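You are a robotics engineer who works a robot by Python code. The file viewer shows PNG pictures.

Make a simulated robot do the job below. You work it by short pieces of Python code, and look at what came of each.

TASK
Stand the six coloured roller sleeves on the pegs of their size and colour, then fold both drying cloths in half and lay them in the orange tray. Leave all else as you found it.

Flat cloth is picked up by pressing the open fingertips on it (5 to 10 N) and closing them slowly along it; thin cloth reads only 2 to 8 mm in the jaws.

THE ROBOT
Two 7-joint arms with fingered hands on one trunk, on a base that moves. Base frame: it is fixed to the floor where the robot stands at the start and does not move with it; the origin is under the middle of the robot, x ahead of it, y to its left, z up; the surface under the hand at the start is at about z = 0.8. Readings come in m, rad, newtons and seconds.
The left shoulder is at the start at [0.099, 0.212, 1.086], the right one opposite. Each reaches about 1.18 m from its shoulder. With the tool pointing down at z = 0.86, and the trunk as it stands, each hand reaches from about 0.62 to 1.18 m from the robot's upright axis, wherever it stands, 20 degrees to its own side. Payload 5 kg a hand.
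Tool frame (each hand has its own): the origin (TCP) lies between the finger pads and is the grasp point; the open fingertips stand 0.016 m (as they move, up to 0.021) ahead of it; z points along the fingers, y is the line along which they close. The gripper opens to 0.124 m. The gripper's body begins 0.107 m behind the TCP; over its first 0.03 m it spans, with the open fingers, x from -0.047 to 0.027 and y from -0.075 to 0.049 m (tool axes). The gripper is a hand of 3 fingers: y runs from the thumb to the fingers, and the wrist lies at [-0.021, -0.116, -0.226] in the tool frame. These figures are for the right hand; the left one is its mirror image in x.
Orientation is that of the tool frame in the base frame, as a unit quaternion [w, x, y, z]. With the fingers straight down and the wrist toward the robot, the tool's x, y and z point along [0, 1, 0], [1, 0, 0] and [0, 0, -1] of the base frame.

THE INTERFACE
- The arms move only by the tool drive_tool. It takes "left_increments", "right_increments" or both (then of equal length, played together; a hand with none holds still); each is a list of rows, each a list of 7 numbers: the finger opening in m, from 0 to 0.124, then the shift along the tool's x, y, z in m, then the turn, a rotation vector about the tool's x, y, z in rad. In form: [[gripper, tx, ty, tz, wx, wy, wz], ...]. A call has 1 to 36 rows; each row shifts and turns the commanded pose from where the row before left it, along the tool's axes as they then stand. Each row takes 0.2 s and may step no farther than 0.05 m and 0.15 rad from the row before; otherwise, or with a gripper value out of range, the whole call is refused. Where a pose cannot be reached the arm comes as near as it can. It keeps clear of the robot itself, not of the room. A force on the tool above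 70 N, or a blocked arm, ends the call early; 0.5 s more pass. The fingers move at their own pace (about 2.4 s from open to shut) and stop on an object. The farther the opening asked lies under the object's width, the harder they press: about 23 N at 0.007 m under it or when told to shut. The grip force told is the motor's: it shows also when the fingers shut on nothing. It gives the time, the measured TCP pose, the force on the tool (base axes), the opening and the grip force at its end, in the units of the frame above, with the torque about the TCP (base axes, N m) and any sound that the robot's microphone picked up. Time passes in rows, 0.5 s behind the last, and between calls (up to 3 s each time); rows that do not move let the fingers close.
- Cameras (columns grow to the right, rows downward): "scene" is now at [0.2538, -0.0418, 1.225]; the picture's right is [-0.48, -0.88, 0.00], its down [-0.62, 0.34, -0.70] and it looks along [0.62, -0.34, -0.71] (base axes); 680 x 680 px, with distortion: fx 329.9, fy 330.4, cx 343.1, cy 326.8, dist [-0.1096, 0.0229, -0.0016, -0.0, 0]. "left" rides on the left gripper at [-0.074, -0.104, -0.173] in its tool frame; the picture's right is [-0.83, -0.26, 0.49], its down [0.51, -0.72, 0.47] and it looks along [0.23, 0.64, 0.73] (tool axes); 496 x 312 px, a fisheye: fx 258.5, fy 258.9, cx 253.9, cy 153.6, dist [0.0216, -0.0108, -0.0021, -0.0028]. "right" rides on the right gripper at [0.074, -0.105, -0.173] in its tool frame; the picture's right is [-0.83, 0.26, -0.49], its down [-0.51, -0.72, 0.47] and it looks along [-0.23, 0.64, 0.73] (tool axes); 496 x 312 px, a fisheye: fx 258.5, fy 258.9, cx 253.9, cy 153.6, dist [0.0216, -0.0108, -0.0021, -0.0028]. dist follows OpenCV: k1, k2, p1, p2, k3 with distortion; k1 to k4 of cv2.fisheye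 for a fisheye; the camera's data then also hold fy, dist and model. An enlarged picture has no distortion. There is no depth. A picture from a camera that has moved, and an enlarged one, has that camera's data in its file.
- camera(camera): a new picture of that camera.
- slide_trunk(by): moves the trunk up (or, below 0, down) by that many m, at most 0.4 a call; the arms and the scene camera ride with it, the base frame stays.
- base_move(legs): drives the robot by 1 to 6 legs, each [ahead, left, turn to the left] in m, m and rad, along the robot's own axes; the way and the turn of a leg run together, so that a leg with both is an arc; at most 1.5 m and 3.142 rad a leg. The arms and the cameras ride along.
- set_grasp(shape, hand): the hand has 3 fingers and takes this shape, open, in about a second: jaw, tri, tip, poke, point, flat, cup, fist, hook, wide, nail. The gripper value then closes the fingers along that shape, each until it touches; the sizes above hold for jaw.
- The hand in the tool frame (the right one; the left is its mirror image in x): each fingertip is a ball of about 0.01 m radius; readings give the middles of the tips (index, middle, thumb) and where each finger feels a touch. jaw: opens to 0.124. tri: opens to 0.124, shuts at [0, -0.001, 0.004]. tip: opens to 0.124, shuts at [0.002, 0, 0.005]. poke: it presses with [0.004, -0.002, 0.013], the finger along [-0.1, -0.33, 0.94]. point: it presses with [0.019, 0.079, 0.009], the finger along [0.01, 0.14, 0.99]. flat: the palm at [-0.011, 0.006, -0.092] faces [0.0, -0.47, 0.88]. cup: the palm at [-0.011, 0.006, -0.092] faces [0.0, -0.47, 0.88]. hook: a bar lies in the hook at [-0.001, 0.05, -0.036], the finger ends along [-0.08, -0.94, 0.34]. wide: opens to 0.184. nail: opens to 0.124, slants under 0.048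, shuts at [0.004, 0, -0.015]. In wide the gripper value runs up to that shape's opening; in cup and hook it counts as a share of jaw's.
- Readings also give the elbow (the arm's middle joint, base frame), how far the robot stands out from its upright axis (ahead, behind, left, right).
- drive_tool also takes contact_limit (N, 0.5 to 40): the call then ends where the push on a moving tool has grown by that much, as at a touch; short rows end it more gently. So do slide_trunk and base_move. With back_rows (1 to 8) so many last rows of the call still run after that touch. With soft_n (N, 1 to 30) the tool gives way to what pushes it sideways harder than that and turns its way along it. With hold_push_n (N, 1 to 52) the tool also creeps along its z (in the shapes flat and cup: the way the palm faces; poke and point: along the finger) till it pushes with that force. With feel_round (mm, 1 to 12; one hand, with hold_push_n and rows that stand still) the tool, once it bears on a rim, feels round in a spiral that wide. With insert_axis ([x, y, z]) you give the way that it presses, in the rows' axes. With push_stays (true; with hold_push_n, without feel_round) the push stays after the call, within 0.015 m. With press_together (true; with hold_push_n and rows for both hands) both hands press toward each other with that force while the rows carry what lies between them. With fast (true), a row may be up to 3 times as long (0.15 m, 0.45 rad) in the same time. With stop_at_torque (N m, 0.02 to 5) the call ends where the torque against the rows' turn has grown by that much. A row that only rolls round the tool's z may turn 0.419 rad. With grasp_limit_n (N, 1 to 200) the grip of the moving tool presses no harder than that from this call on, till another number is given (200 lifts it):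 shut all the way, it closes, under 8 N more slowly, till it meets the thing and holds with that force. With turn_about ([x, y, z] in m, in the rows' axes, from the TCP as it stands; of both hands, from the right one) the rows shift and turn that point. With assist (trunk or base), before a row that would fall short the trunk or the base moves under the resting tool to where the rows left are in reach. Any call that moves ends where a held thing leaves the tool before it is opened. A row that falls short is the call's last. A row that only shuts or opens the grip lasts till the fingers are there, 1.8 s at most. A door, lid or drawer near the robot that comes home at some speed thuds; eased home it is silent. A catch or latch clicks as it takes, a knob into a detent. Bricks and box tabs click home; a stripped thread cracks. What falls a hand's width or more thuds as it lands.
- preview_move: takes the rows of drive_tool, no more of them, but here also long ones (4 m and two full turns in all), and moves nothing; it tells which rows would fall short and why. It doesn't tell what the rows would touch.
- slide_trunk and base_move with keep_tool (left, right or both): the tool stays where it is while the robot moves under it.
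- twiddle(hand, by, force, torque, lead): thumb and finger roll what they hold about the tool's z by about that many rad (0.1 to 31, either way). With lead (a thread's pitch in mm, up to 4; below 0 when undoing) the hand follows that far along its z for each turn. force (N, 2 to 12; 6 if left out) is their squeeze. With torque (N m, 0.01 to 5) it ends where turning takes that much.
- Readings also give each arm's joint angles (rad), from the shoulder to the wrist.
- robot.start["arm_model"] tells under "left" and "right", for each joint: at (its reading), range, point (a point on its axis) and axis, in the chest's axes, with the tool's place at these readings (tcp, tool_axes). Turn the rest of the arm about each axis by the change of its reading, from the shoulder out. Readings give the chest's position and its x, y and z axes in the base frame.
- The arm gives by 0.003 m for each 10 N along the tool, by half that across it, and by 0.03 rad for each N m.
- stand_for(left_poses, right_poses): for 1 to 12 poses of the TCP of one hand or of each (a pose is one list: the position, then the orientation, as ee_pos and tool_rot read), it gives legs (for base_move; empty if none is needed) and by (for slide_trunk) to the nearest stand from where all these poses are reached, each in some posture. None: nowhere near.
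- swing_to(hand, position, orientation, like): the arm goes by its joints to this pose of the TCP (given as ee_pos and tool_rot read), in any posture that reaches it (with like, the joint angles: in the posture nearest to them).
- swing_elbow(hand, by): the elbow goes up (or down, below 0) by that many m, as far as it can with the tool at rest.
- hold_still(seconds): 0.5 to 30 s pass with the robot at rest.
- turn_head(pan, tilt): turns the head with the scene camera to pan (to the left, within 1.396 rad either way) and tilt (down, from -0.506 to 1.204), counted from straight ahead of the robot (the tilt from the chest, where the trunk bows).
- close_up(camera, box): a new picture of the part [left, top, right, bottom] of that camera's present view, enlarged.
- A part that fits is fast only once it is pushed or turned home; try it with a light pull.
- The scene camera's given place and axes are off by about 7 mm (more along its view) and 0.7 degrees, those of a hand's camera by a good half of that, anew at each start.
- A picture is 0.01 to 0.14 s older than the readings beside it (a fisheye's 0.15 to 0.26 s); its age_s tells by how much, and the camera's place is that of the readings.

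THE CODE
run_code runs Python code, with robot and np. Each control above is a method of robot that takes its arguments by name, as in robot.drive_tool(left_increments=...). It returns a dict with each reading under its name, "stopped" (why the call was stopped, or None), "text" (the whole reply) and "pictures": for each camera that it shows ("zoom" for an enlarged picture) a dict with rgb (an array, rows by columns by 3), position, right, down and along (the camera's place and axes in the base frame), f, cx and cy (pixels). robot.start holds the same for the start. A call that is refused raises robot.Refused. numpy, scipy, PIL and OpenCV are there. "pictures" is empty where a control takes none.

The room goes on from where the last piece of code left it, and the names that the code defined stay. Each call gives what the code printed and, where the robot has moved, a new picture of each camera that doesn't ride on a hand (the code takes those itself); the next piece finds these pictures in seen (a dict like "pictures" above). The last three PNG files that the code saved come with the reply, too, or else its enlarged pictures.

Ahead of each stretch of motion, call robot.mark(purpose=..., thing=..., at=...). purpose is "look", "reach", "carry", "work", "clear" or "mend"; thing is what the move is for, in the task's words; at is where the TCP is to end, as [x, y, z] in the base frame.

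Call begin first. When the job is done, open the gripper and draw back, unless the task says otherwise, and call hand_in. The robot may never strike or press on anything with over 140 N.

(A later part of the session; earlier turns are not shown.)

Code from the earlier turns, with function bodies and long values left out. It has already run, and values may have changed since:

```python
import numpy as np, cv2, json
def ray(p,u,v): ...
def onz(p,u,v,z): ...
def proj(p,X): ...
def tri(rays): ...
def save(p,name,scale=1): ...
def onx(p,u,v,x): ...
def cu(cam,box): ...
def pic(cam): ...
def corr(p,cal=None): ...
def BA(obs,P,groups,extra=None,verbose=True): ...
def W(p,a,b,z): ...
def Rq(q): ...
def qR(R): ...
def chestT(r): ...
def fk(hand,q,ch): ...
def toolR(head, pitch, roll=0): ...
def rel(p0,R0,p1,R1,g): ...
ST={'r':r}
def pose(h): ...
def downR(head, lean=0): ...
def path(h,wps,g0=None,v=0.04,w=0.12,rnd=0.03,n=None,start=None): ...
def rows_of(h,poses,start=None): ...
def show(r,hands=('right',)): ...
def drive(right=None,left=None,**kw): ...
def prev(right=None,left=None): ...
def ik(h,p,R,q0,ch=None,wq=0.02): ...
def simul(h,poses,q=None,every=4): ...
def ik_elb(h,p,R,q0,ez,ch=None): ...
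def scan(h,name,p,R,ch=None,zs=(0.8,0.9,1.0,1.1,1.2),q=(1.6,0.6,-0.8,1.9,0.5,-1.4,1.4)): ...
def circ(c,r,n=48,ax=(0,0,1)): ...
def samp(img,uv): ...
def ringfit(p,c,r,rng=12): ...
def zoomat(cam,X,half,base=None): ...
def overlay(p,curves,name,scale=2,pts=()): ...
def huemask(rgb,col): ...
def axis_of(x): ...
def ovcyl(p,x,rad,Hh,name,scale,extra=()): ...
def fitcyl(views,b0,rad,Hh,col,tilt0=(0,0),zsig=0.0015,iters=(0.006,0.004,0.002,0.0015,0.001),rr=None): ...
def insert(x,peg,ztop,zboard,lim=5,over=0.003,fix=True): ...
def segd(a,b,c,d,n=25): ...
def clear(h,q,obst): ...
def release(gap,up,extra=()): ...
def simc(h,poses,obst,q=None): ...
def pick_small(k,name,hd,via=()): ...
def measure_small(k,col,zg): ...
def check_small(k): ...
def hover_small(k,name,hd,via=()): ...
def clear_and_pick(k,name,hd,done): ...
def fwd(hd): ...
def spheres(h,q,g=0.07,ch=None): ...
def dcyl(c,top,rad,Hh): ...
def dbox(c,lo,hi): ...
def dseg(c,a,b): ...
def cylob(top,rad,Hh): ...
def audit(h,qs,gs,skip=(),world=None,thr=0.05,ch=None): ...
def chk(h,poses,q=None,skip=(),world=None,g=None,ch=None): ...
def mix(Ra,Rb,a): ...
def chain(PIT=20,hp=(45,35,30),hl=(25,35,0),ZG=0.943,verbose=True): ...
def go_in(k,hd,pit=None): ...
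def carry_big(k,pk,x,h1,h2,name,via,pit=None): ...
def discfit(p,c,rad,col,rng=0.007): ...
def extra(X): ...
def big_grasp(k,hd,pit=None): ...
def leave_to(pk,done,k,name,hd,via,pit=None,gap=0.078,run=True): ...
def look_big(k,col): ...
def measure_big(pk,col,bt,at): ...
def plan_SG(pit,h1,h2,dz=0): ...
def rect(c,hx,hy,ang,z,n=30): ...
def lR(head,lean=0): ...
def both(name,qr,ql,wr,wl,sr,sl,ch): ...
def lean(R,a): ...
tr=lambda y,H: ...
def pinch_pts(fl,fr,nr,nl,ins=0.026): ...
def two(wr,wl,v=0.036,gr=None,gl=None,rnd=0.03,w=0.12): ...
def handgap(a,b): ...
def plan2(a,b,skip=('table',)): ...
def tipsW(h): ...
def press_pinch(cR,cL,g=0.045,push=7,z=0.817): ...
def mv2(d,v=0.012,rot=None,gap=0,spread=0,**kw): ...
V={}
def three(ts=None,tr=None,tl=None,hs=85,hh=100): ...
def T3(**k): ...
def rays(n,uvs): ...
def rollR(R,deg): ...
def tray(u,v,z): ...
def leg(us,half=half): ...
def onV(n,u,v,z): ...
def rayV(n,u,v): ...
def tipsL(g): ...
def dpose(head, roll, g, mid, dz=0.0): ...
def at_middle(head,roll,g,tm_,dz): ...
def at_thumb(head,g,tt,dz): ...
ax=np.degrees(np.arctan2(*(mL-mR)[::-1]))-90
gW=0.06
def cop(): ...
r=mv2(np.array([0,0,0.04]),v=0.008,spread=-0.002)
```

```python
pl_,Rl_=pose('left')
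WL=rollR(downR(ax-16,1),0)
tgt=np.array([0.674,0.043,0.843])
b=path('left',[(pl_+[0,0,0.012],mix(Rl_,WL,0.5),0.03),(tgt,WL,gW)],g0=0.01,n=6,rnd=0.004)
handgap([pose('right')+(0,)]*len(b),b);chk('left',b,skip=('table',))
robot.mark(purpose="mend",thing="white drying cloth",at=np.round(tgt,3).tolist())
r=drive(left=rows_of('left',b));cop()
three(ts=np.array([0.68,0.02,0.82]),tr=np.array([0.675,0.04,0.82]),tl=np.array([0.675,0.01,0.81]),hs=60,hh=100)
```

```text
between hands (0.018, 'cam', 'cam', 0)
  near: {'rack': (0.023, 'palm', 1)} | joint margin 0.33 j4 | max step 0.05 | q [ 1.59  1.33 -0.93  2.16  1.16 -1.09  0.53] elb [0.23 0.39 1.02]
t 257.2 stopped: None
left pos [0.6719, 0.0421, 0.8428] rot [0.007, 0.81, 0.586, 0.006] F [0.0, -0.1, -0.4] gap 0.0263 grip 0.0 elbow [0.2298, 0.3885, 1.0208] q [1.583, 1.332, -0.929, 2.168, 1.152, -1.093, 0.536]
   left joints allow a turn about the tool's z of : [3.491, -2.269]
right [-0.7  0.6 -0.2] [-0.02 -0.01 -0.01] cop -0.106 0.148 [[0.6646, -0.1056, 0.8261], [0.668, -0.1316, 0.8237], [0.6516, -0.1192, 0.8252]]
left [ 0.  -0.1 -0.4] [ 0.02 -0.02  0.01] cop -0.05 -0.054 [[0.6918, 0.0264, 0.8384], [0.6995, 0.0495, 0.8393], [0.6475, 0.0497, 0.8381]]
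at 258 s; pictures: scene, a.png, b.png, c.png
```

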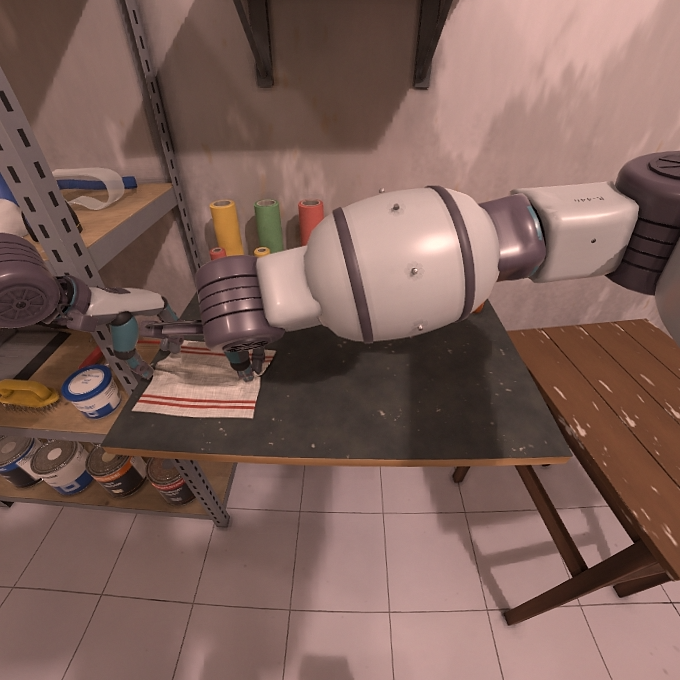

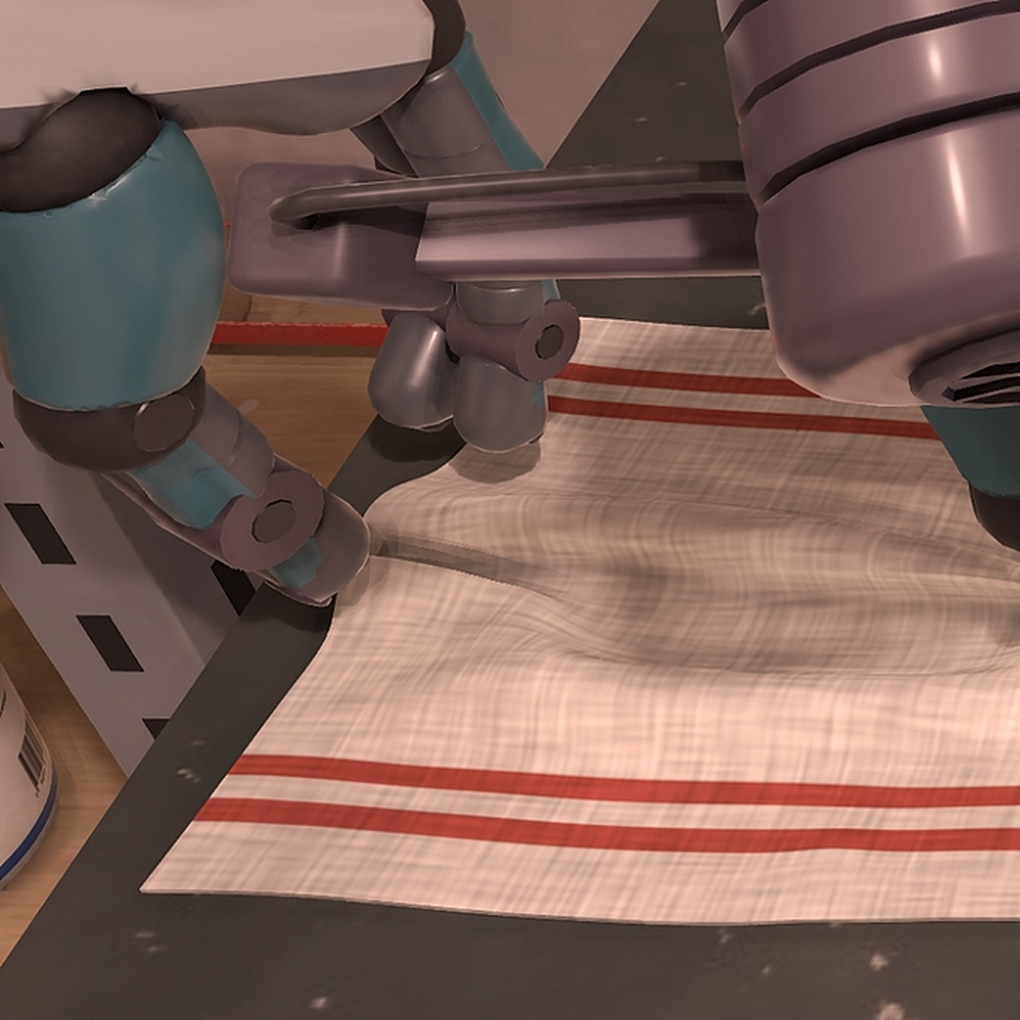

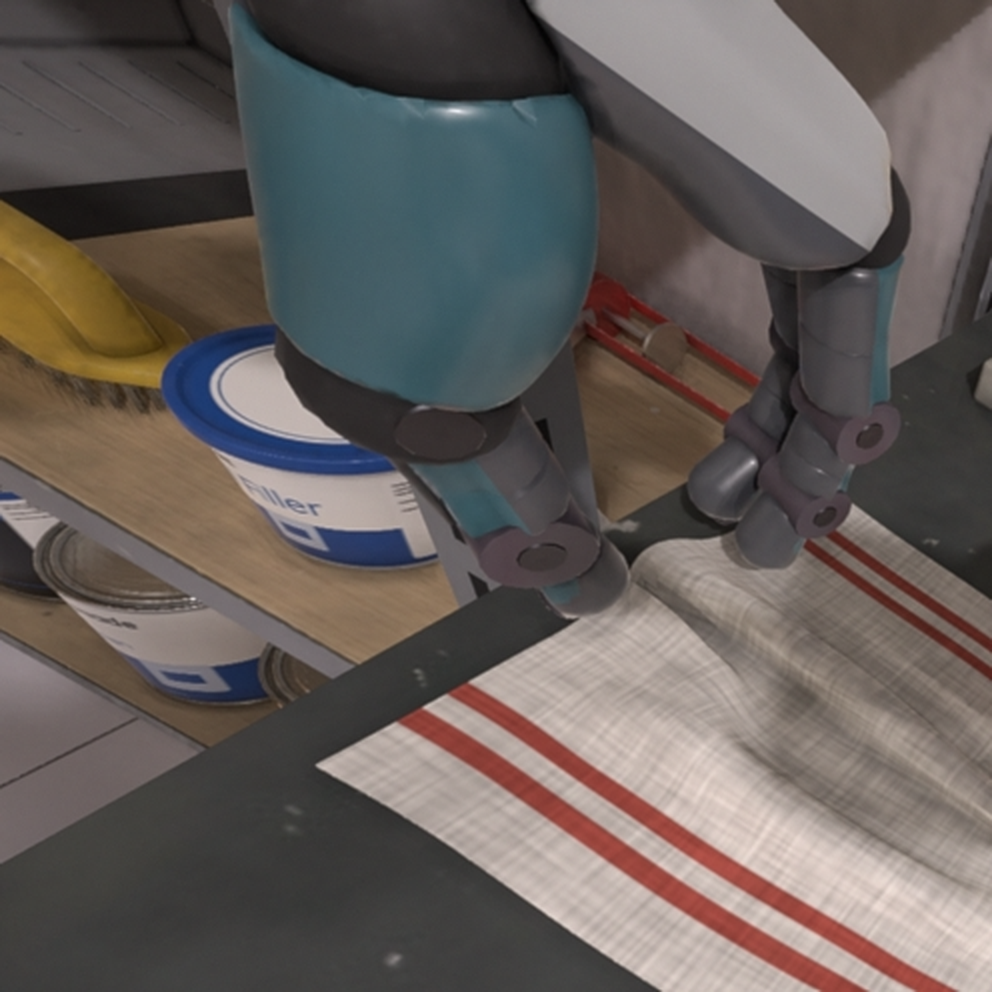

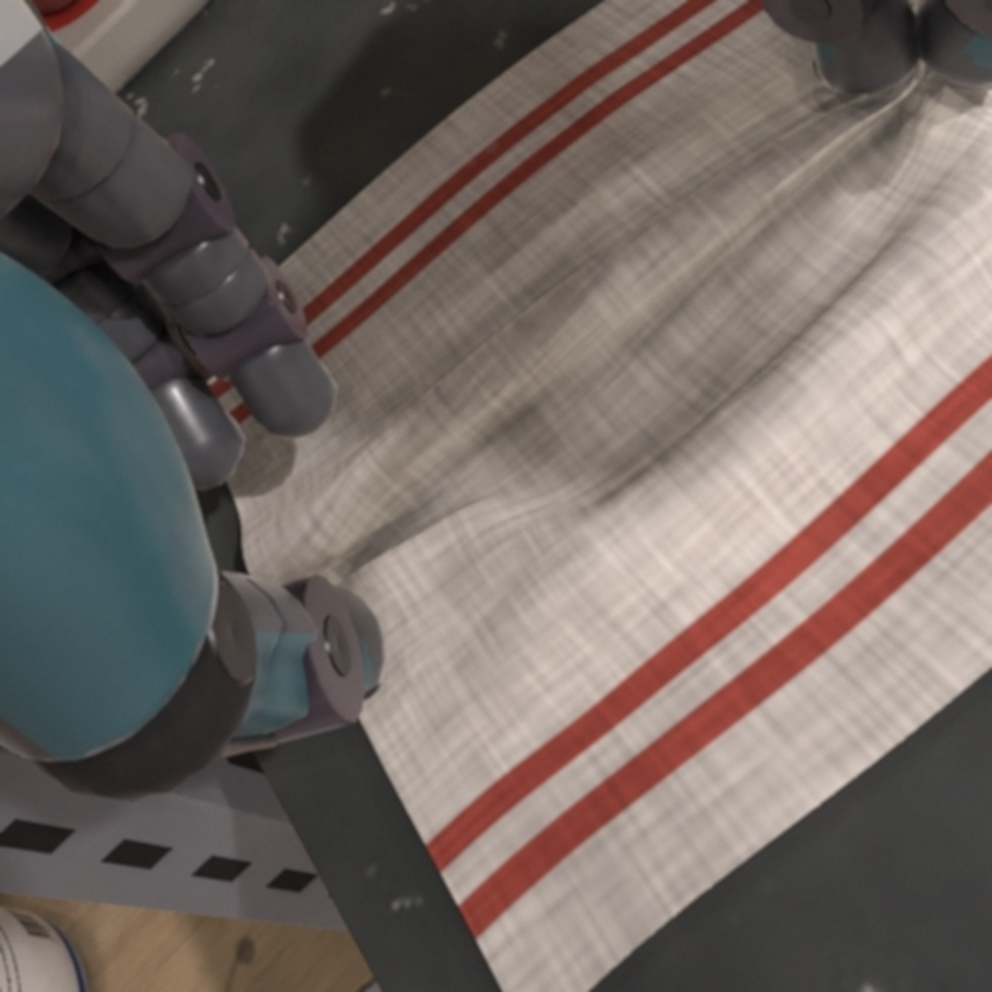

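```python
three(ts=np.array([0.675,0.045,0.815]),tr=np.array([0.68,0.05,0.815]),tl=np.array([0.675,0.035,0.815]),hs=32,hh=50)
```

```text
at 261 s; pictures: a.png, b.png, c.png
```

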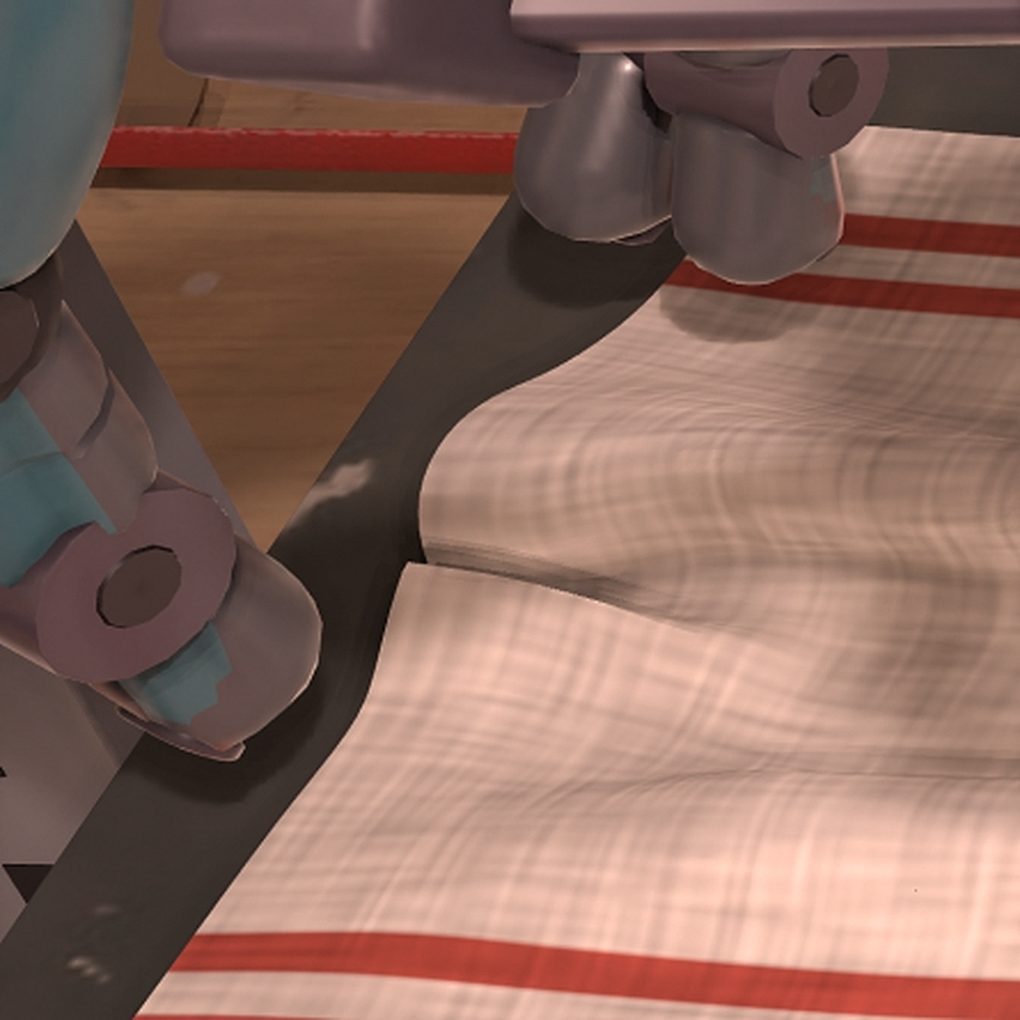

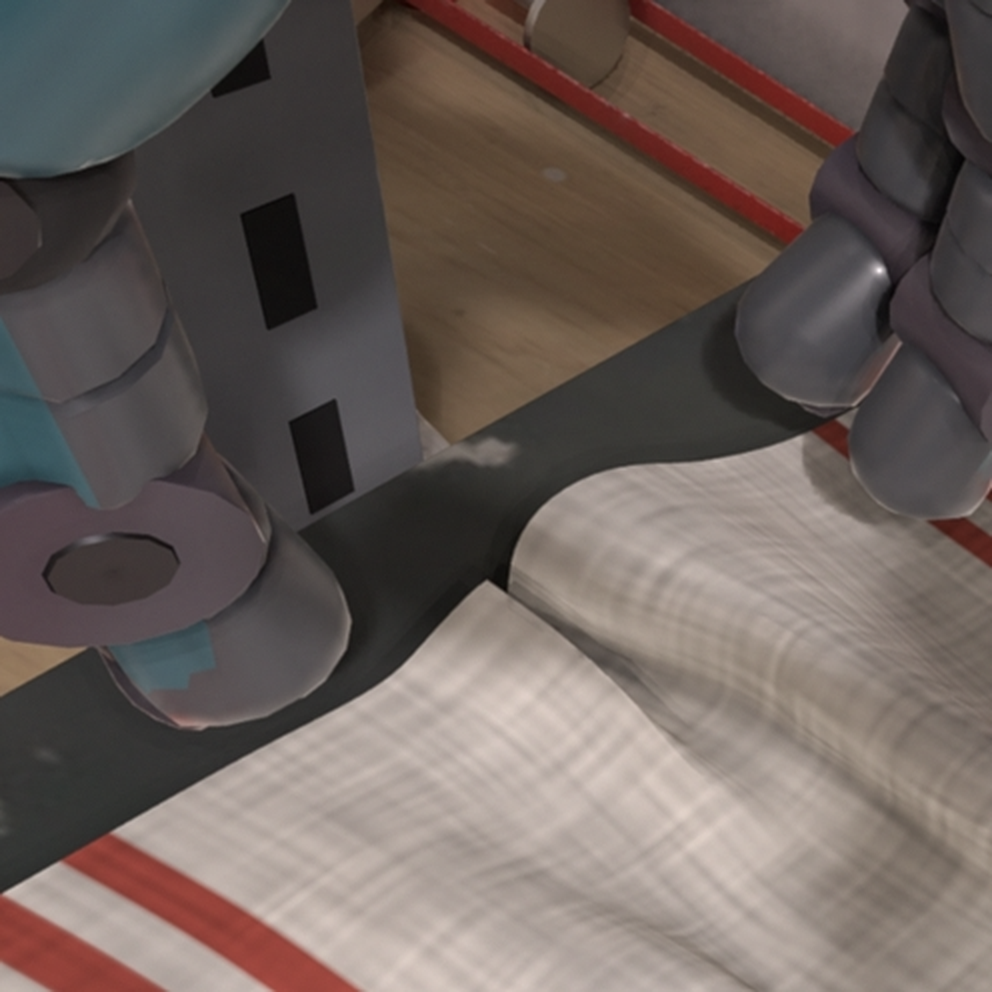

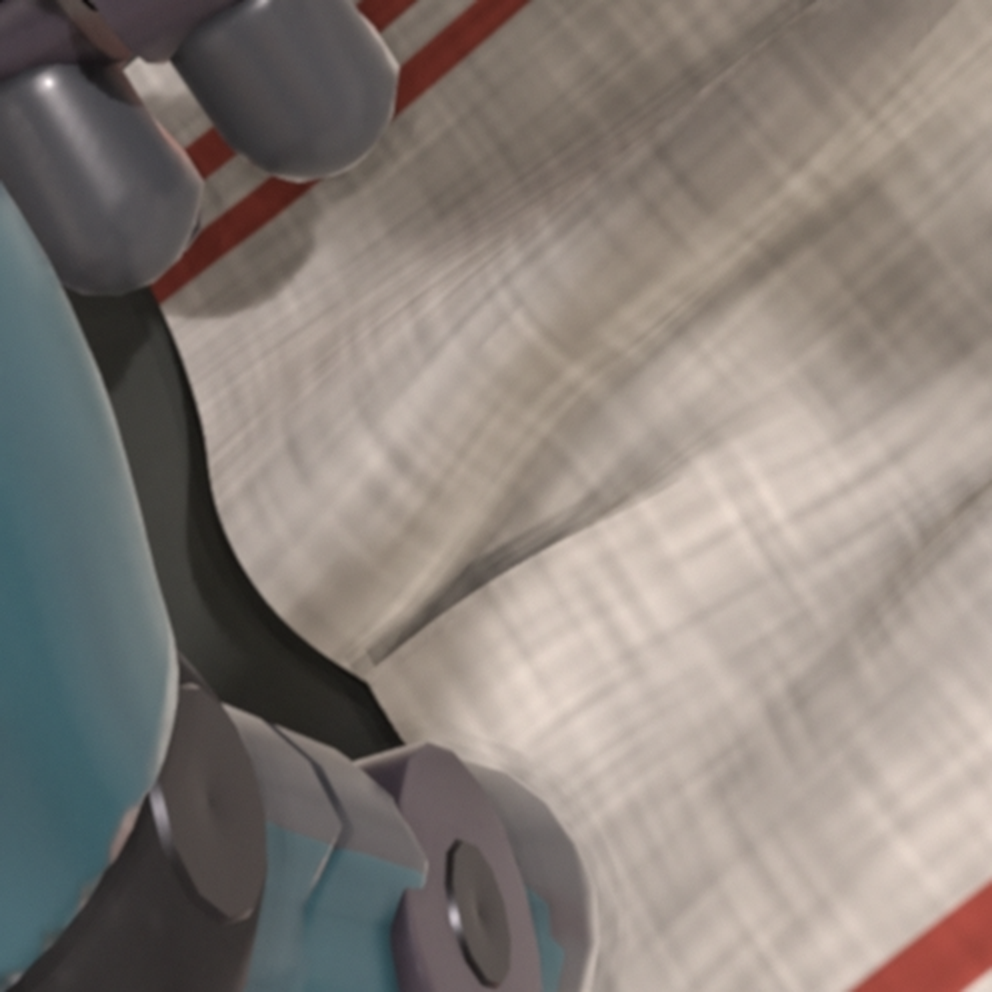

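```python
def match_curves(n1,c1,n2,c2):
    # for each point of c1, the best point on the polyline c2
    c2=np.array(c2,float);t=np.linspace(0,len(c2)-1,200);d=np.c_[np.interp(t,range(len(c2)),c2[:,0]),np.interp(t,range(len(c2)),c2[:,1])]
    r2=[rayV(n2,*q) for q in d];out=[]
    for q in c1:
        r1=rayV(n1,*q);best=min(((tri([r1,x])) for x in r2),key=lambda z:max(z[1]));out.append((best[0],max(best[1])))
    return out
print('near stripe inner',T3(s=(198,936),r=(108,833)),'crease',T3(s=(408,562),r=(487,580),l=(372,684)),'far stripe inner',T3(s=(664,284),r=(813,431),l=(158,304)))
for X,e in match_curves('r',[(200,785),(330,712),(395,672),(440,625),(487,580),(509,585),(515,545),(545,505),(600,472),(680,462),(750,452),(813,431)][5:],'l',[(372,684),(330,655),(280,610),(240,560),(215,500),(205,440),(190,380),(158,304)]): print(np.round(X,4),round(e*1000,1))
for X,e in match_curves('r',[(200,785),(330,712),(395,672),(440,625)],'s',[(198,936),(270,835),(345,735),(370,685),(388,620),(408,562)]): print(np.round(X,4),round(e*1000,1))
print([np.round(onV('r',u,v,0.7995),4) for u,v in [(200,785),(330,712),(395,672)]])
```

```text
near stripe inner (array([0.6228, 0.0659, 0.7982]), array([0.4, 0.4])) crease (array([0.6695, 0.0572, 0.8122]), array([0.7, 0.7, 0. ])) far stripe inner (array([0.7329, 0.0557, 0.7999]), array([0.9, 0.9, 0.9]))
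[0.6765 0.0601 0.8029] 0.0
[0.6781 0.06   0.8097] 0.0
[0.6844 0.0607 0.8123] 0.0
[0.6944 0.0608 0.8117] 0.0
[0.7089 0.0599 0.8048] 0.0
[0.7224 0.0584 0.7991] 0.1
[0.736  0.0572 0.7958] 0.0
[0.6291 0.0577 0.808 ] 0.0
[0.6453 0.0567 0.807 ] 0.0
[0.6429 0.0427 0.8285] 0.0
[0.6507 0.044  0.8291] 0.0
[array([0.6325, 0.0631, 0.7995]), array([0.649 , 0.0615, 0.7995]), array([0.6584, 0.0611, 0.7995])]
at 261 s; pictures: none, as the robot has not moved
```

```python
print('stripes inner near',[np.round(onV('s',u,v,0.7995),4) for u,v in [(400,933),(600,951)]],'far',[np.round(onV('l',u,v,0.7995),4) for u,v in [(310,185),(525,5)]])
pr,Rr_=pose('right');pl_,Rl_=pose('left')
WR=rollR(downR(ax+8,2),16);WL=rollR(downR(ax-6,1.5),0.8)
g0=0.027
tgt=np.array([0.680,0.034,0.822])
a=path('right',[(pr+[0,0,0.008],WR,0)],g0=0,n=4);a+=[a[-1]]*5
b=path('left',[(tgt+[0,0,0.016],WL,g0),(tgt,WL,g0)],g0=g0,n=8,rnd=0.004);b=[(pl_,Rl_,g0)]+b
handgap(a,b);chk('left',b,skip=('table',));chk('right',a,skip=('table',))
robot.mark(purpose="mend",thing="white drying cloth",at=np.round(tgt,3).tolist())
r=drive(right=rows_of('right',a),left=rows_of('left',b))
r=drive(left=[[g0,0,0,0,0,0,0]]*5,hold_push_n=4);cop()
three(ts=np.array([0.675,0.035,0.815]),tr=np.array([0.68,0.04,0.815]),tl=np.array([0.675,0.02,0.815]),hs=45,hh=70)
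```

```text
stripes inner near [array([0.6222, 0.042 , 0.7995]), array([0.6196, 0.0176, 0.7995])] far [array([0.731 , 0.0329, 0.7995]), array([ 0.7274, -0.0001,  0.7995])]
  between hands (0.023, 'cam', 'cam', 6)
  near: {'rack': (0.027, 'palm', 1)} | joint margin 0.32 j4 | max step 0.05 | q [ 1.56  1.28 -0.95  2.19  0.97 -1.18  0.78] elb [0.25 0.38 1.  ]
  near: {} | joint margin 0.46 j4 | max step 0.04 | q [ 2.28  0.39 -1.75  2.05  0.84 -1.21  1.83] elb [ 0.55 -0.65  1.11]
t 262.9 stopped: None
right pos [0.6668, -0.1153, 0.8339] rot [-0.09, 0.663, 0.735, 0.108] F [-0.3, 0.0, -0.6] gap 0.0 grip 22.9 elbow [0.551, -0.6466, 1.1164] q [2.283, 0.393, -1.754, 2.056, 0.831, -1.211, 1.843]
left pos [0.6817, 0.0338, 0.8215] rot [0.006, 0.755, 0.655, 0.012] F [-0.9, 0.5, -0.4] gap 0.0269 grip 0.1 elbow [0.2484, 0.3788, 1.0072] q [1.573, 1.283, -0.96, 2.192, 0.97, -1.176, 0.782]
   left joints allow a turn about the tool's z of : [3.665, -2.094]
   right joints allow a turn about the tool's z of : [1.571, -1.047]
t 264.4 stopped: None
left pos [0.6798, 0.0347, 0.8171] rot [0.005, 0.755, 0.655, 0.011] F [-0.2, 0.6, 3.9] gap 0.0276 grip 0.2 elbow [0.2465, 0.3828, 1.0038] q [1.566, 1.281, -0.962, 2.187, 0.965, -1.169, 0.78]
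   left_mean force : [-0.19, 0.29, 1.65]
   left_touch : [None, None, [-0.0037, -0.0277, 0.0162]]
   right_mean force : [0.18, 0.22, 0.21]
   left joints allow a turn about the tool's z of : [3.665, -2.094]
right [-0.1 -0.1 -0.3] [-0.01  0.    0.03] cop -0.005 0.028 [[0.6641, -0.1064, 0.8362], [0.6676, -0.1316, 0.8293], [0.6511, -0.1197, 0.8333]]
left [-0.2  0.6  3.9] [ 0.    0.11 -0.06] cop -0.027 -0.002 [[0.7022, 0.0236, 0.8124], [0.7046, 0.0468, 0.8131], [0.6557, 0.0388, 0.8136]]
at 265 s; pictures: scene, a.png, b.png, c.png
```

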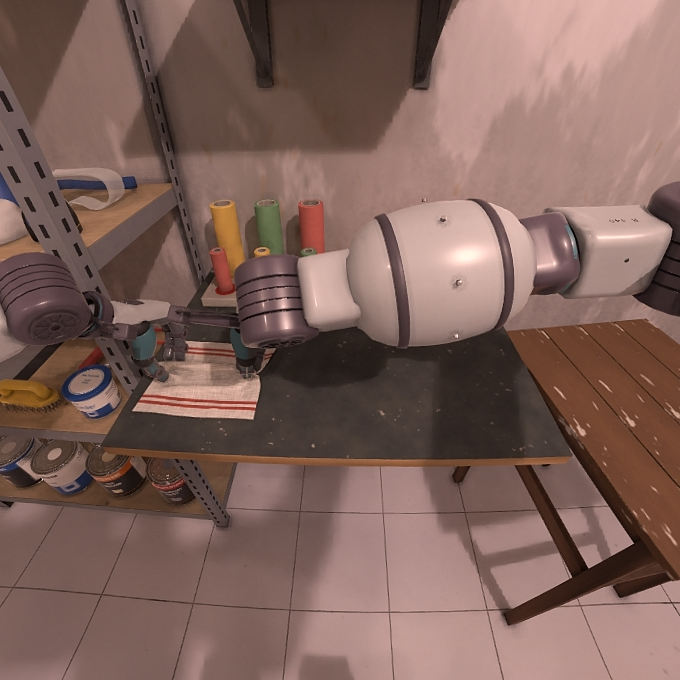

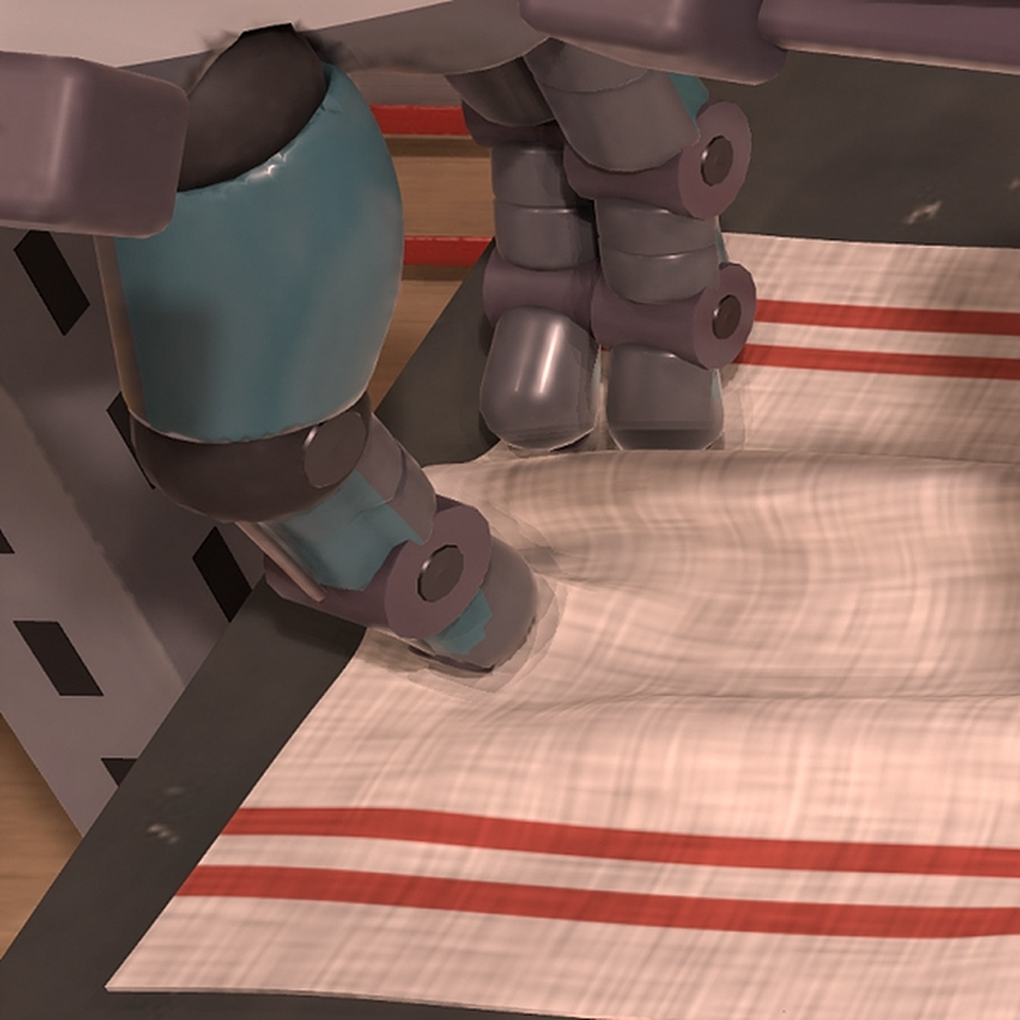

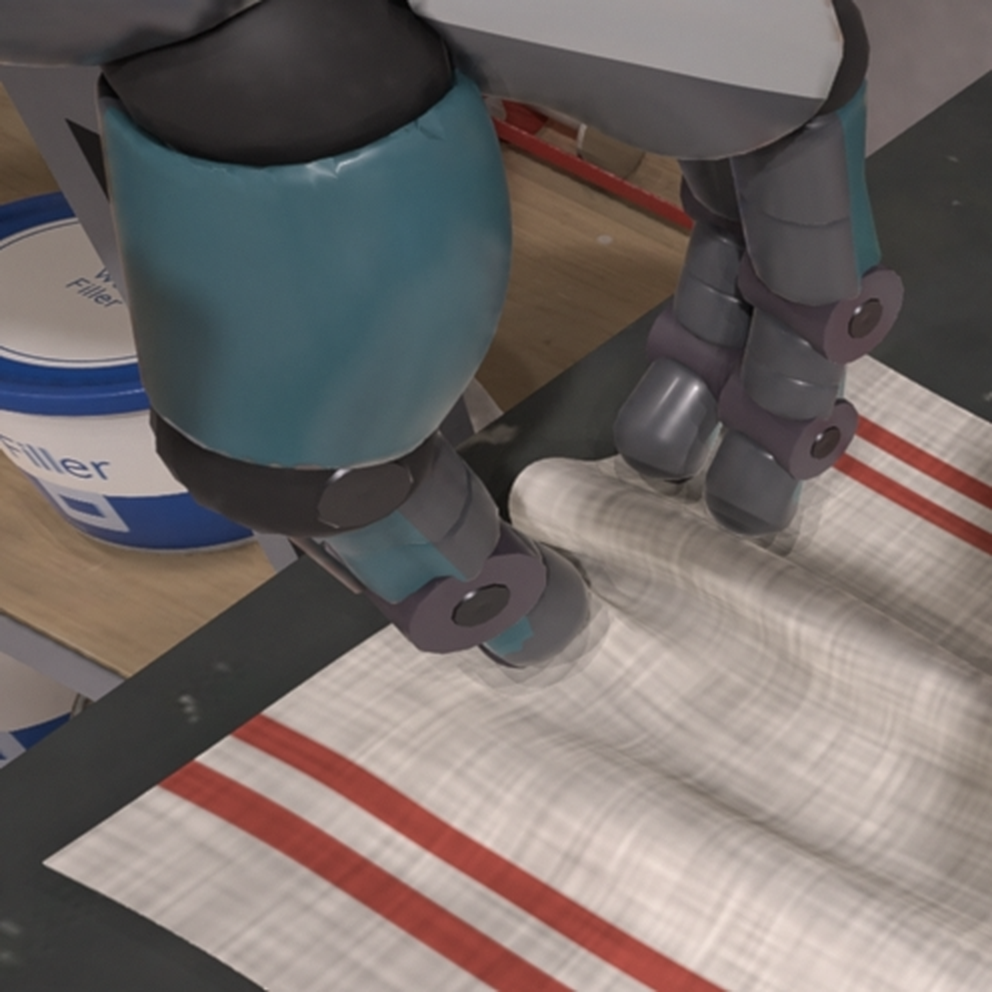

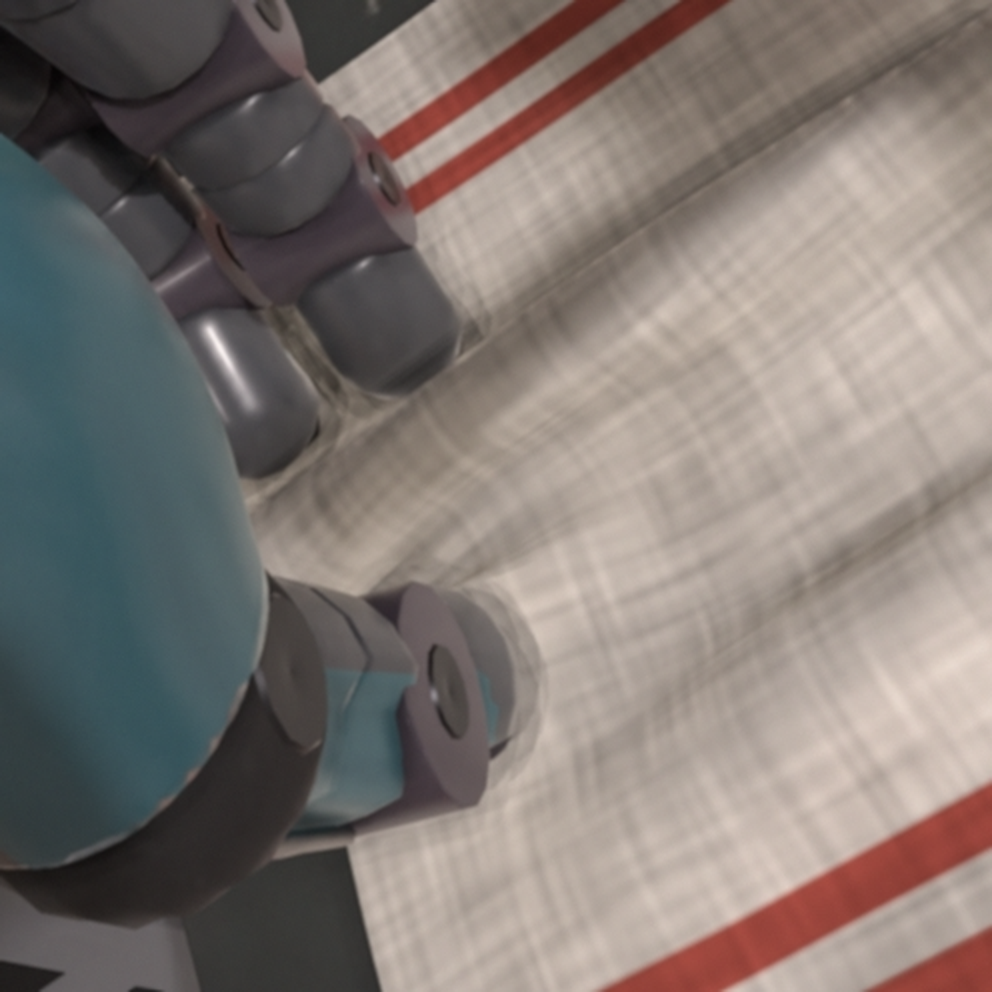

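```python
print('near stripe inner',[np.round(onV('s',u,v,0.7995),4) for u,v in [(240,808),(410,811)]],'far stripe inner',[np.round(onV('l',u,v,0.7995),4) for u,v in [(416,213),(560,118)]],[np.round(onV('s',u,v,0.7995),4) for u,v in [(738,362)]])
r=drive(left=[[g0,0,0,0,np.radians(0.45),0,0]]*2+[[g0,0,0,0,0,0,0]]*3,hold_push_n=7.5);cop();print(r['left_fingertips'])
```

```text
near stripe inner [array([0.622 , 0.0656, 0.7995]), array([0.6215, 0.0376, 0.7995])] far stripe inner [array([0.7285, 0.016 , 0.7995]), array([ 0.7261, -0.01  ,  0.7995])] [array([0.7279, 0.0238, 0.7995])]
t 269.0 stopped: None
left pos [0.6819, 0.0356, 0.8163] rot [0.001, 0.755, 0.655, 0.008] F [0.0, 2.0, 7.2] gap 0.0272 grip 0.1 elbow [0.2471, 0.3765, 1.0016] q [1.571, 1.274, -0.962, 2.18, 0.976, -1.182, 0.77]
   left_mean force : [-0.52, 2.52, 7.39]
   left_touch : [None, None, [-0.0053, -0.029, 0.0163]]
   right_mean force : [-0.03, 0.29, -0.09]
   left joints allow a turn about the tool's z of : [3.665, -2.094]
right [-0.1 -0.9 -0.3] [ 0.01 -0.01 -0.01] cop -0.039 -0.081 [[0.664, -0.1065, 0.8365], [0.6675, -0.1317, 0.8296], [0.651, -0.1198, 0.8336]]
left [0.  2.  7.2] [ 0.07  0.23 -0.07] cop -0.032 0.005 [[0.7042, 0.0245, 0.8114], [0.7067, 0.0477, 0.812], [0.6573, 0.039, 0.8117]]
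[[-0.0079, 0.0236, 0.0051], [0.0154, 0.0228, 0.0047], [-0.0002, -0.0249, 0.0043]]
at 269 s; pictures: scene
```

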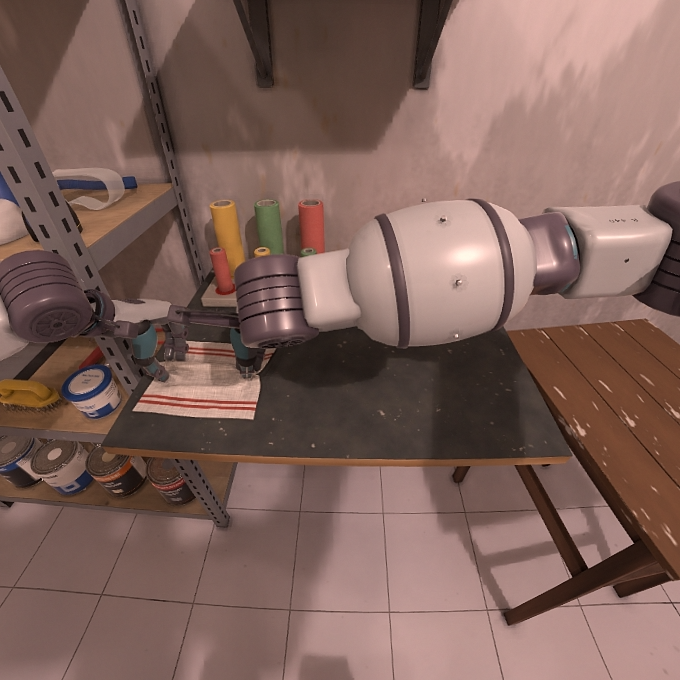

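```python
r=drive(left=[[g0,0,0,0,np.radians(0.65),0,0]]*2+[[g0,0,0,0,0,0,0]]*2,hold_push_n=7.5);cop();print(r['left_fingertips'])
three(ts=np.array([0.675,0.035,0.815]),tr=np.array([0.68,0.04,0.815]),tl=np.array([0.675,0.02,0.815]),hs=45,hh=70)
```

```text
t 273.3 stopped: None
left pos [0.6823, 0.0358, 0.8167] rot [-0.008, 0.753, 0.658, 0.003] F [1.2, 0.6, 6.7] gap 0.0258 grip 0.0 elbow [0.2537, 0.376, 1.0015] q [1.578, 1.264, -0.962, 2.169, 0.988, -1.206, 0.766]
   left_mean force : [1.29, 0.94, 7.41]
   left_touch : [[-0.0143, 0.0228, 0.0164], None, [-0.0051, -0.027, 0.0175]]
   right_mean force : [0.18, -0.49, -0.28]
   left joints allow a turn about the tool's z of : [3.665, -2.094]
right [ 0.1 -0.1 -0.3] [-0.03 -0.06 -0.03] cop -0.195 0.095 [[0.6641, -0.1066, 0.8365], [0.6676, -0.1318, 0.8296], [0.6511, -0.1199, 0.8336]]
left [1.2 0.6 6.7] [-0.03 -0.03  0.08] cop 0.002 -0.006 [[0.7042, 0.0238, 0.811], [0.7069, 0.0481, 0.812], [0.6581, 0.0378, 0.8134]]
[[-0.009, 0.0234, 0.0054], [0.0154, 0.0228, 0.0047], [-0.0013, -0.0242, 0.0035]]
at 274 s; pictures: scene, a.png, b.png, c.png
```

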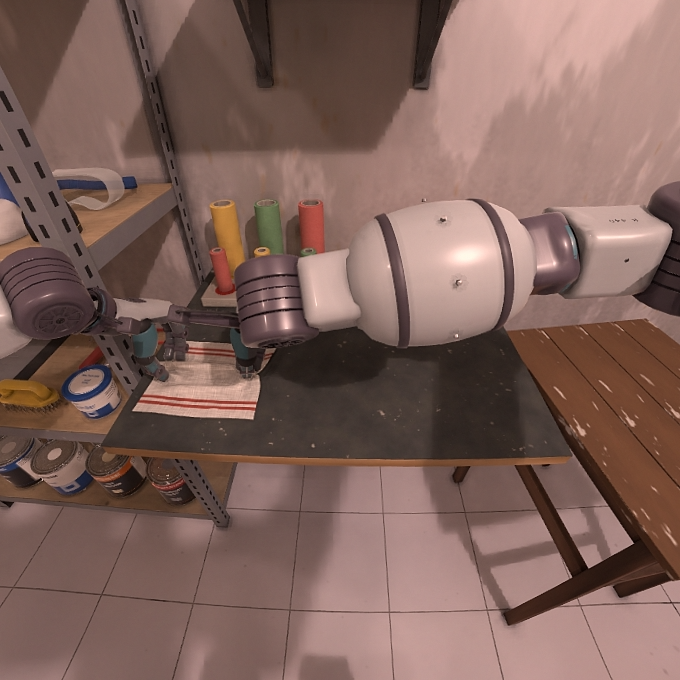

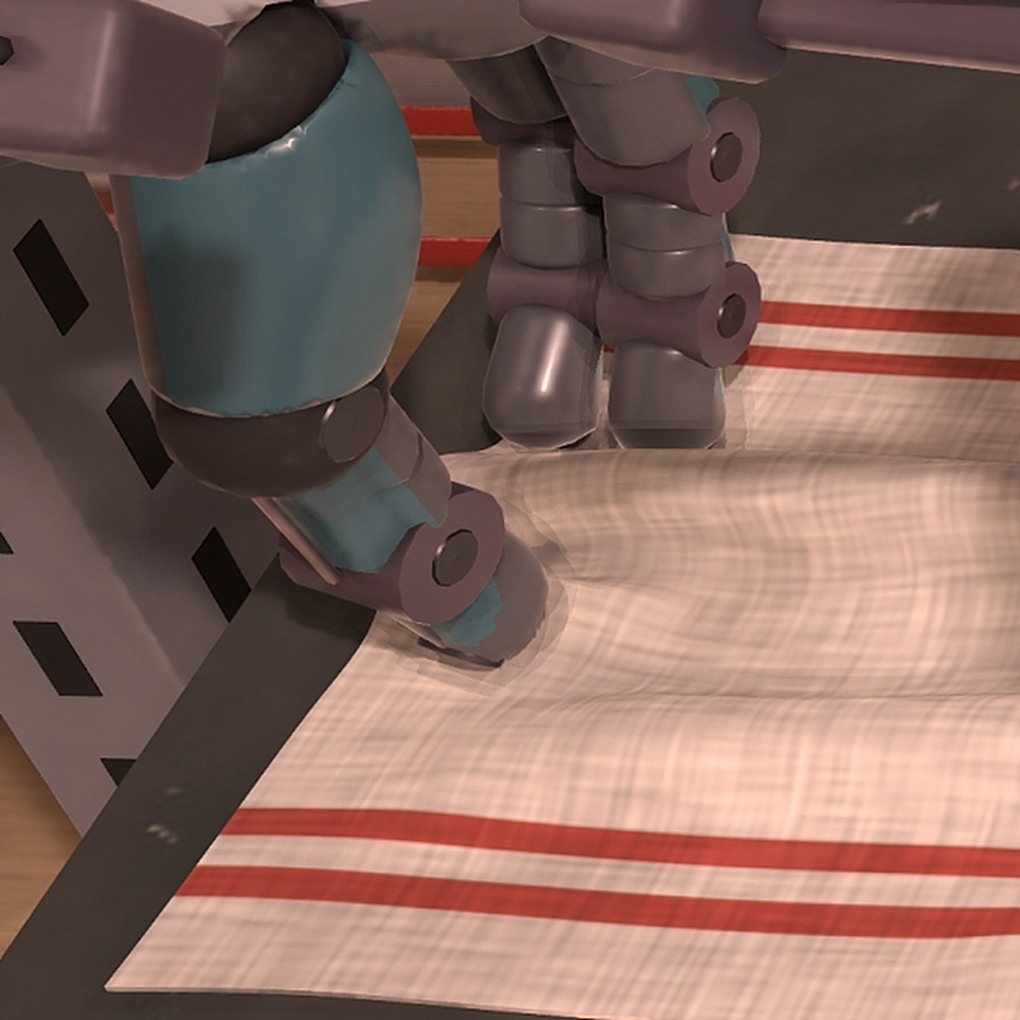

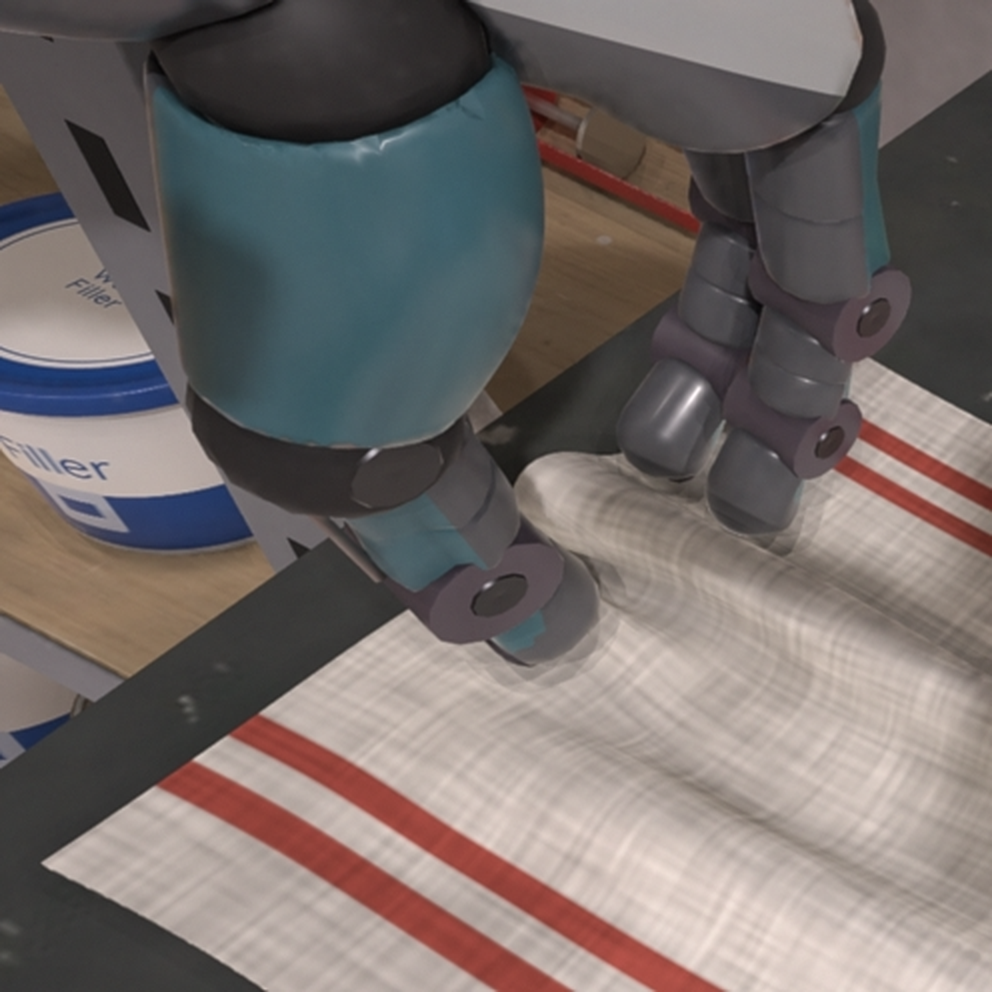

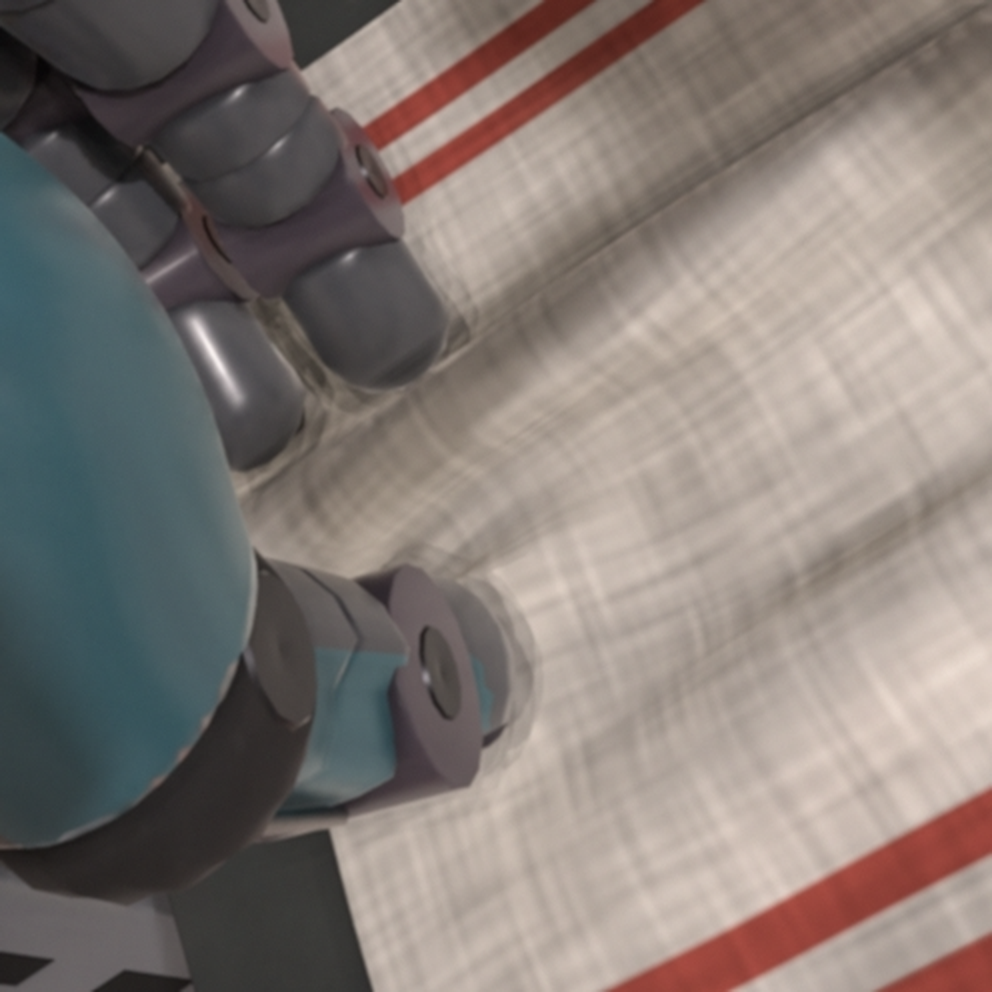

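```python
robot.mark(purpose="work",thing="white drying cloth",at=[0.682,0.034,0.816])
r=drive(left=[[0,0,0,0,0,0,0]]*5,hold_push_n=7);cop();print(r['left_fingertips'])
three(ts=np.array([0.675,0.035,0.815]),tr=np.array([0.68,0.04,0.815]),tl=np.array([0.675,0.02,0.815]),hs=45,hh=70)
```

```text
t 275.1 stopped: None
left pos [0.6831, 0.0345, 0.8176] rot [-0.007, 0.754, 0.657, 0.004] F [4.0, -2.2, 7.3] gap 0.0001 grip 7.4 elbow [0.2537, 0.376, 1.0015] q [1.578, 1.264, -0.96, 2.171, 0.986, -1.203, 0.766]
   left_mean force : [3.24, -0.06, 7.47]
   right_mean force : [-0.03, 0.17, -0.2]
   left joints allow a turn about the tool's z of : [3.665, -2.094]
right [0.1 0.  0.1] [ 0.02  0.01 -0.02] cop -0.116 0.2 [[0.6644, -0.1068, 0.8364], [0.6678, -0.132, 0.8295], [0.6514, -0.1201, 0.8335]]
left [ 4.  -2.2  7.3] [ 0.09 -0.08 -0.05] cop 0.002 0.017 [[0.7014, 0.0238, 0.8126], [0.6901, 0.0488, 0.8122], [0.6755, 0.0352, 0.8143]]
[[-0.0082, 0.0196, 0.0048], [0.015, 0.005, 0.0056], [-0.0004, -0.0076, 0.0033]]
at 275 s; pictures: scene, a.png, b.png, c.png
```

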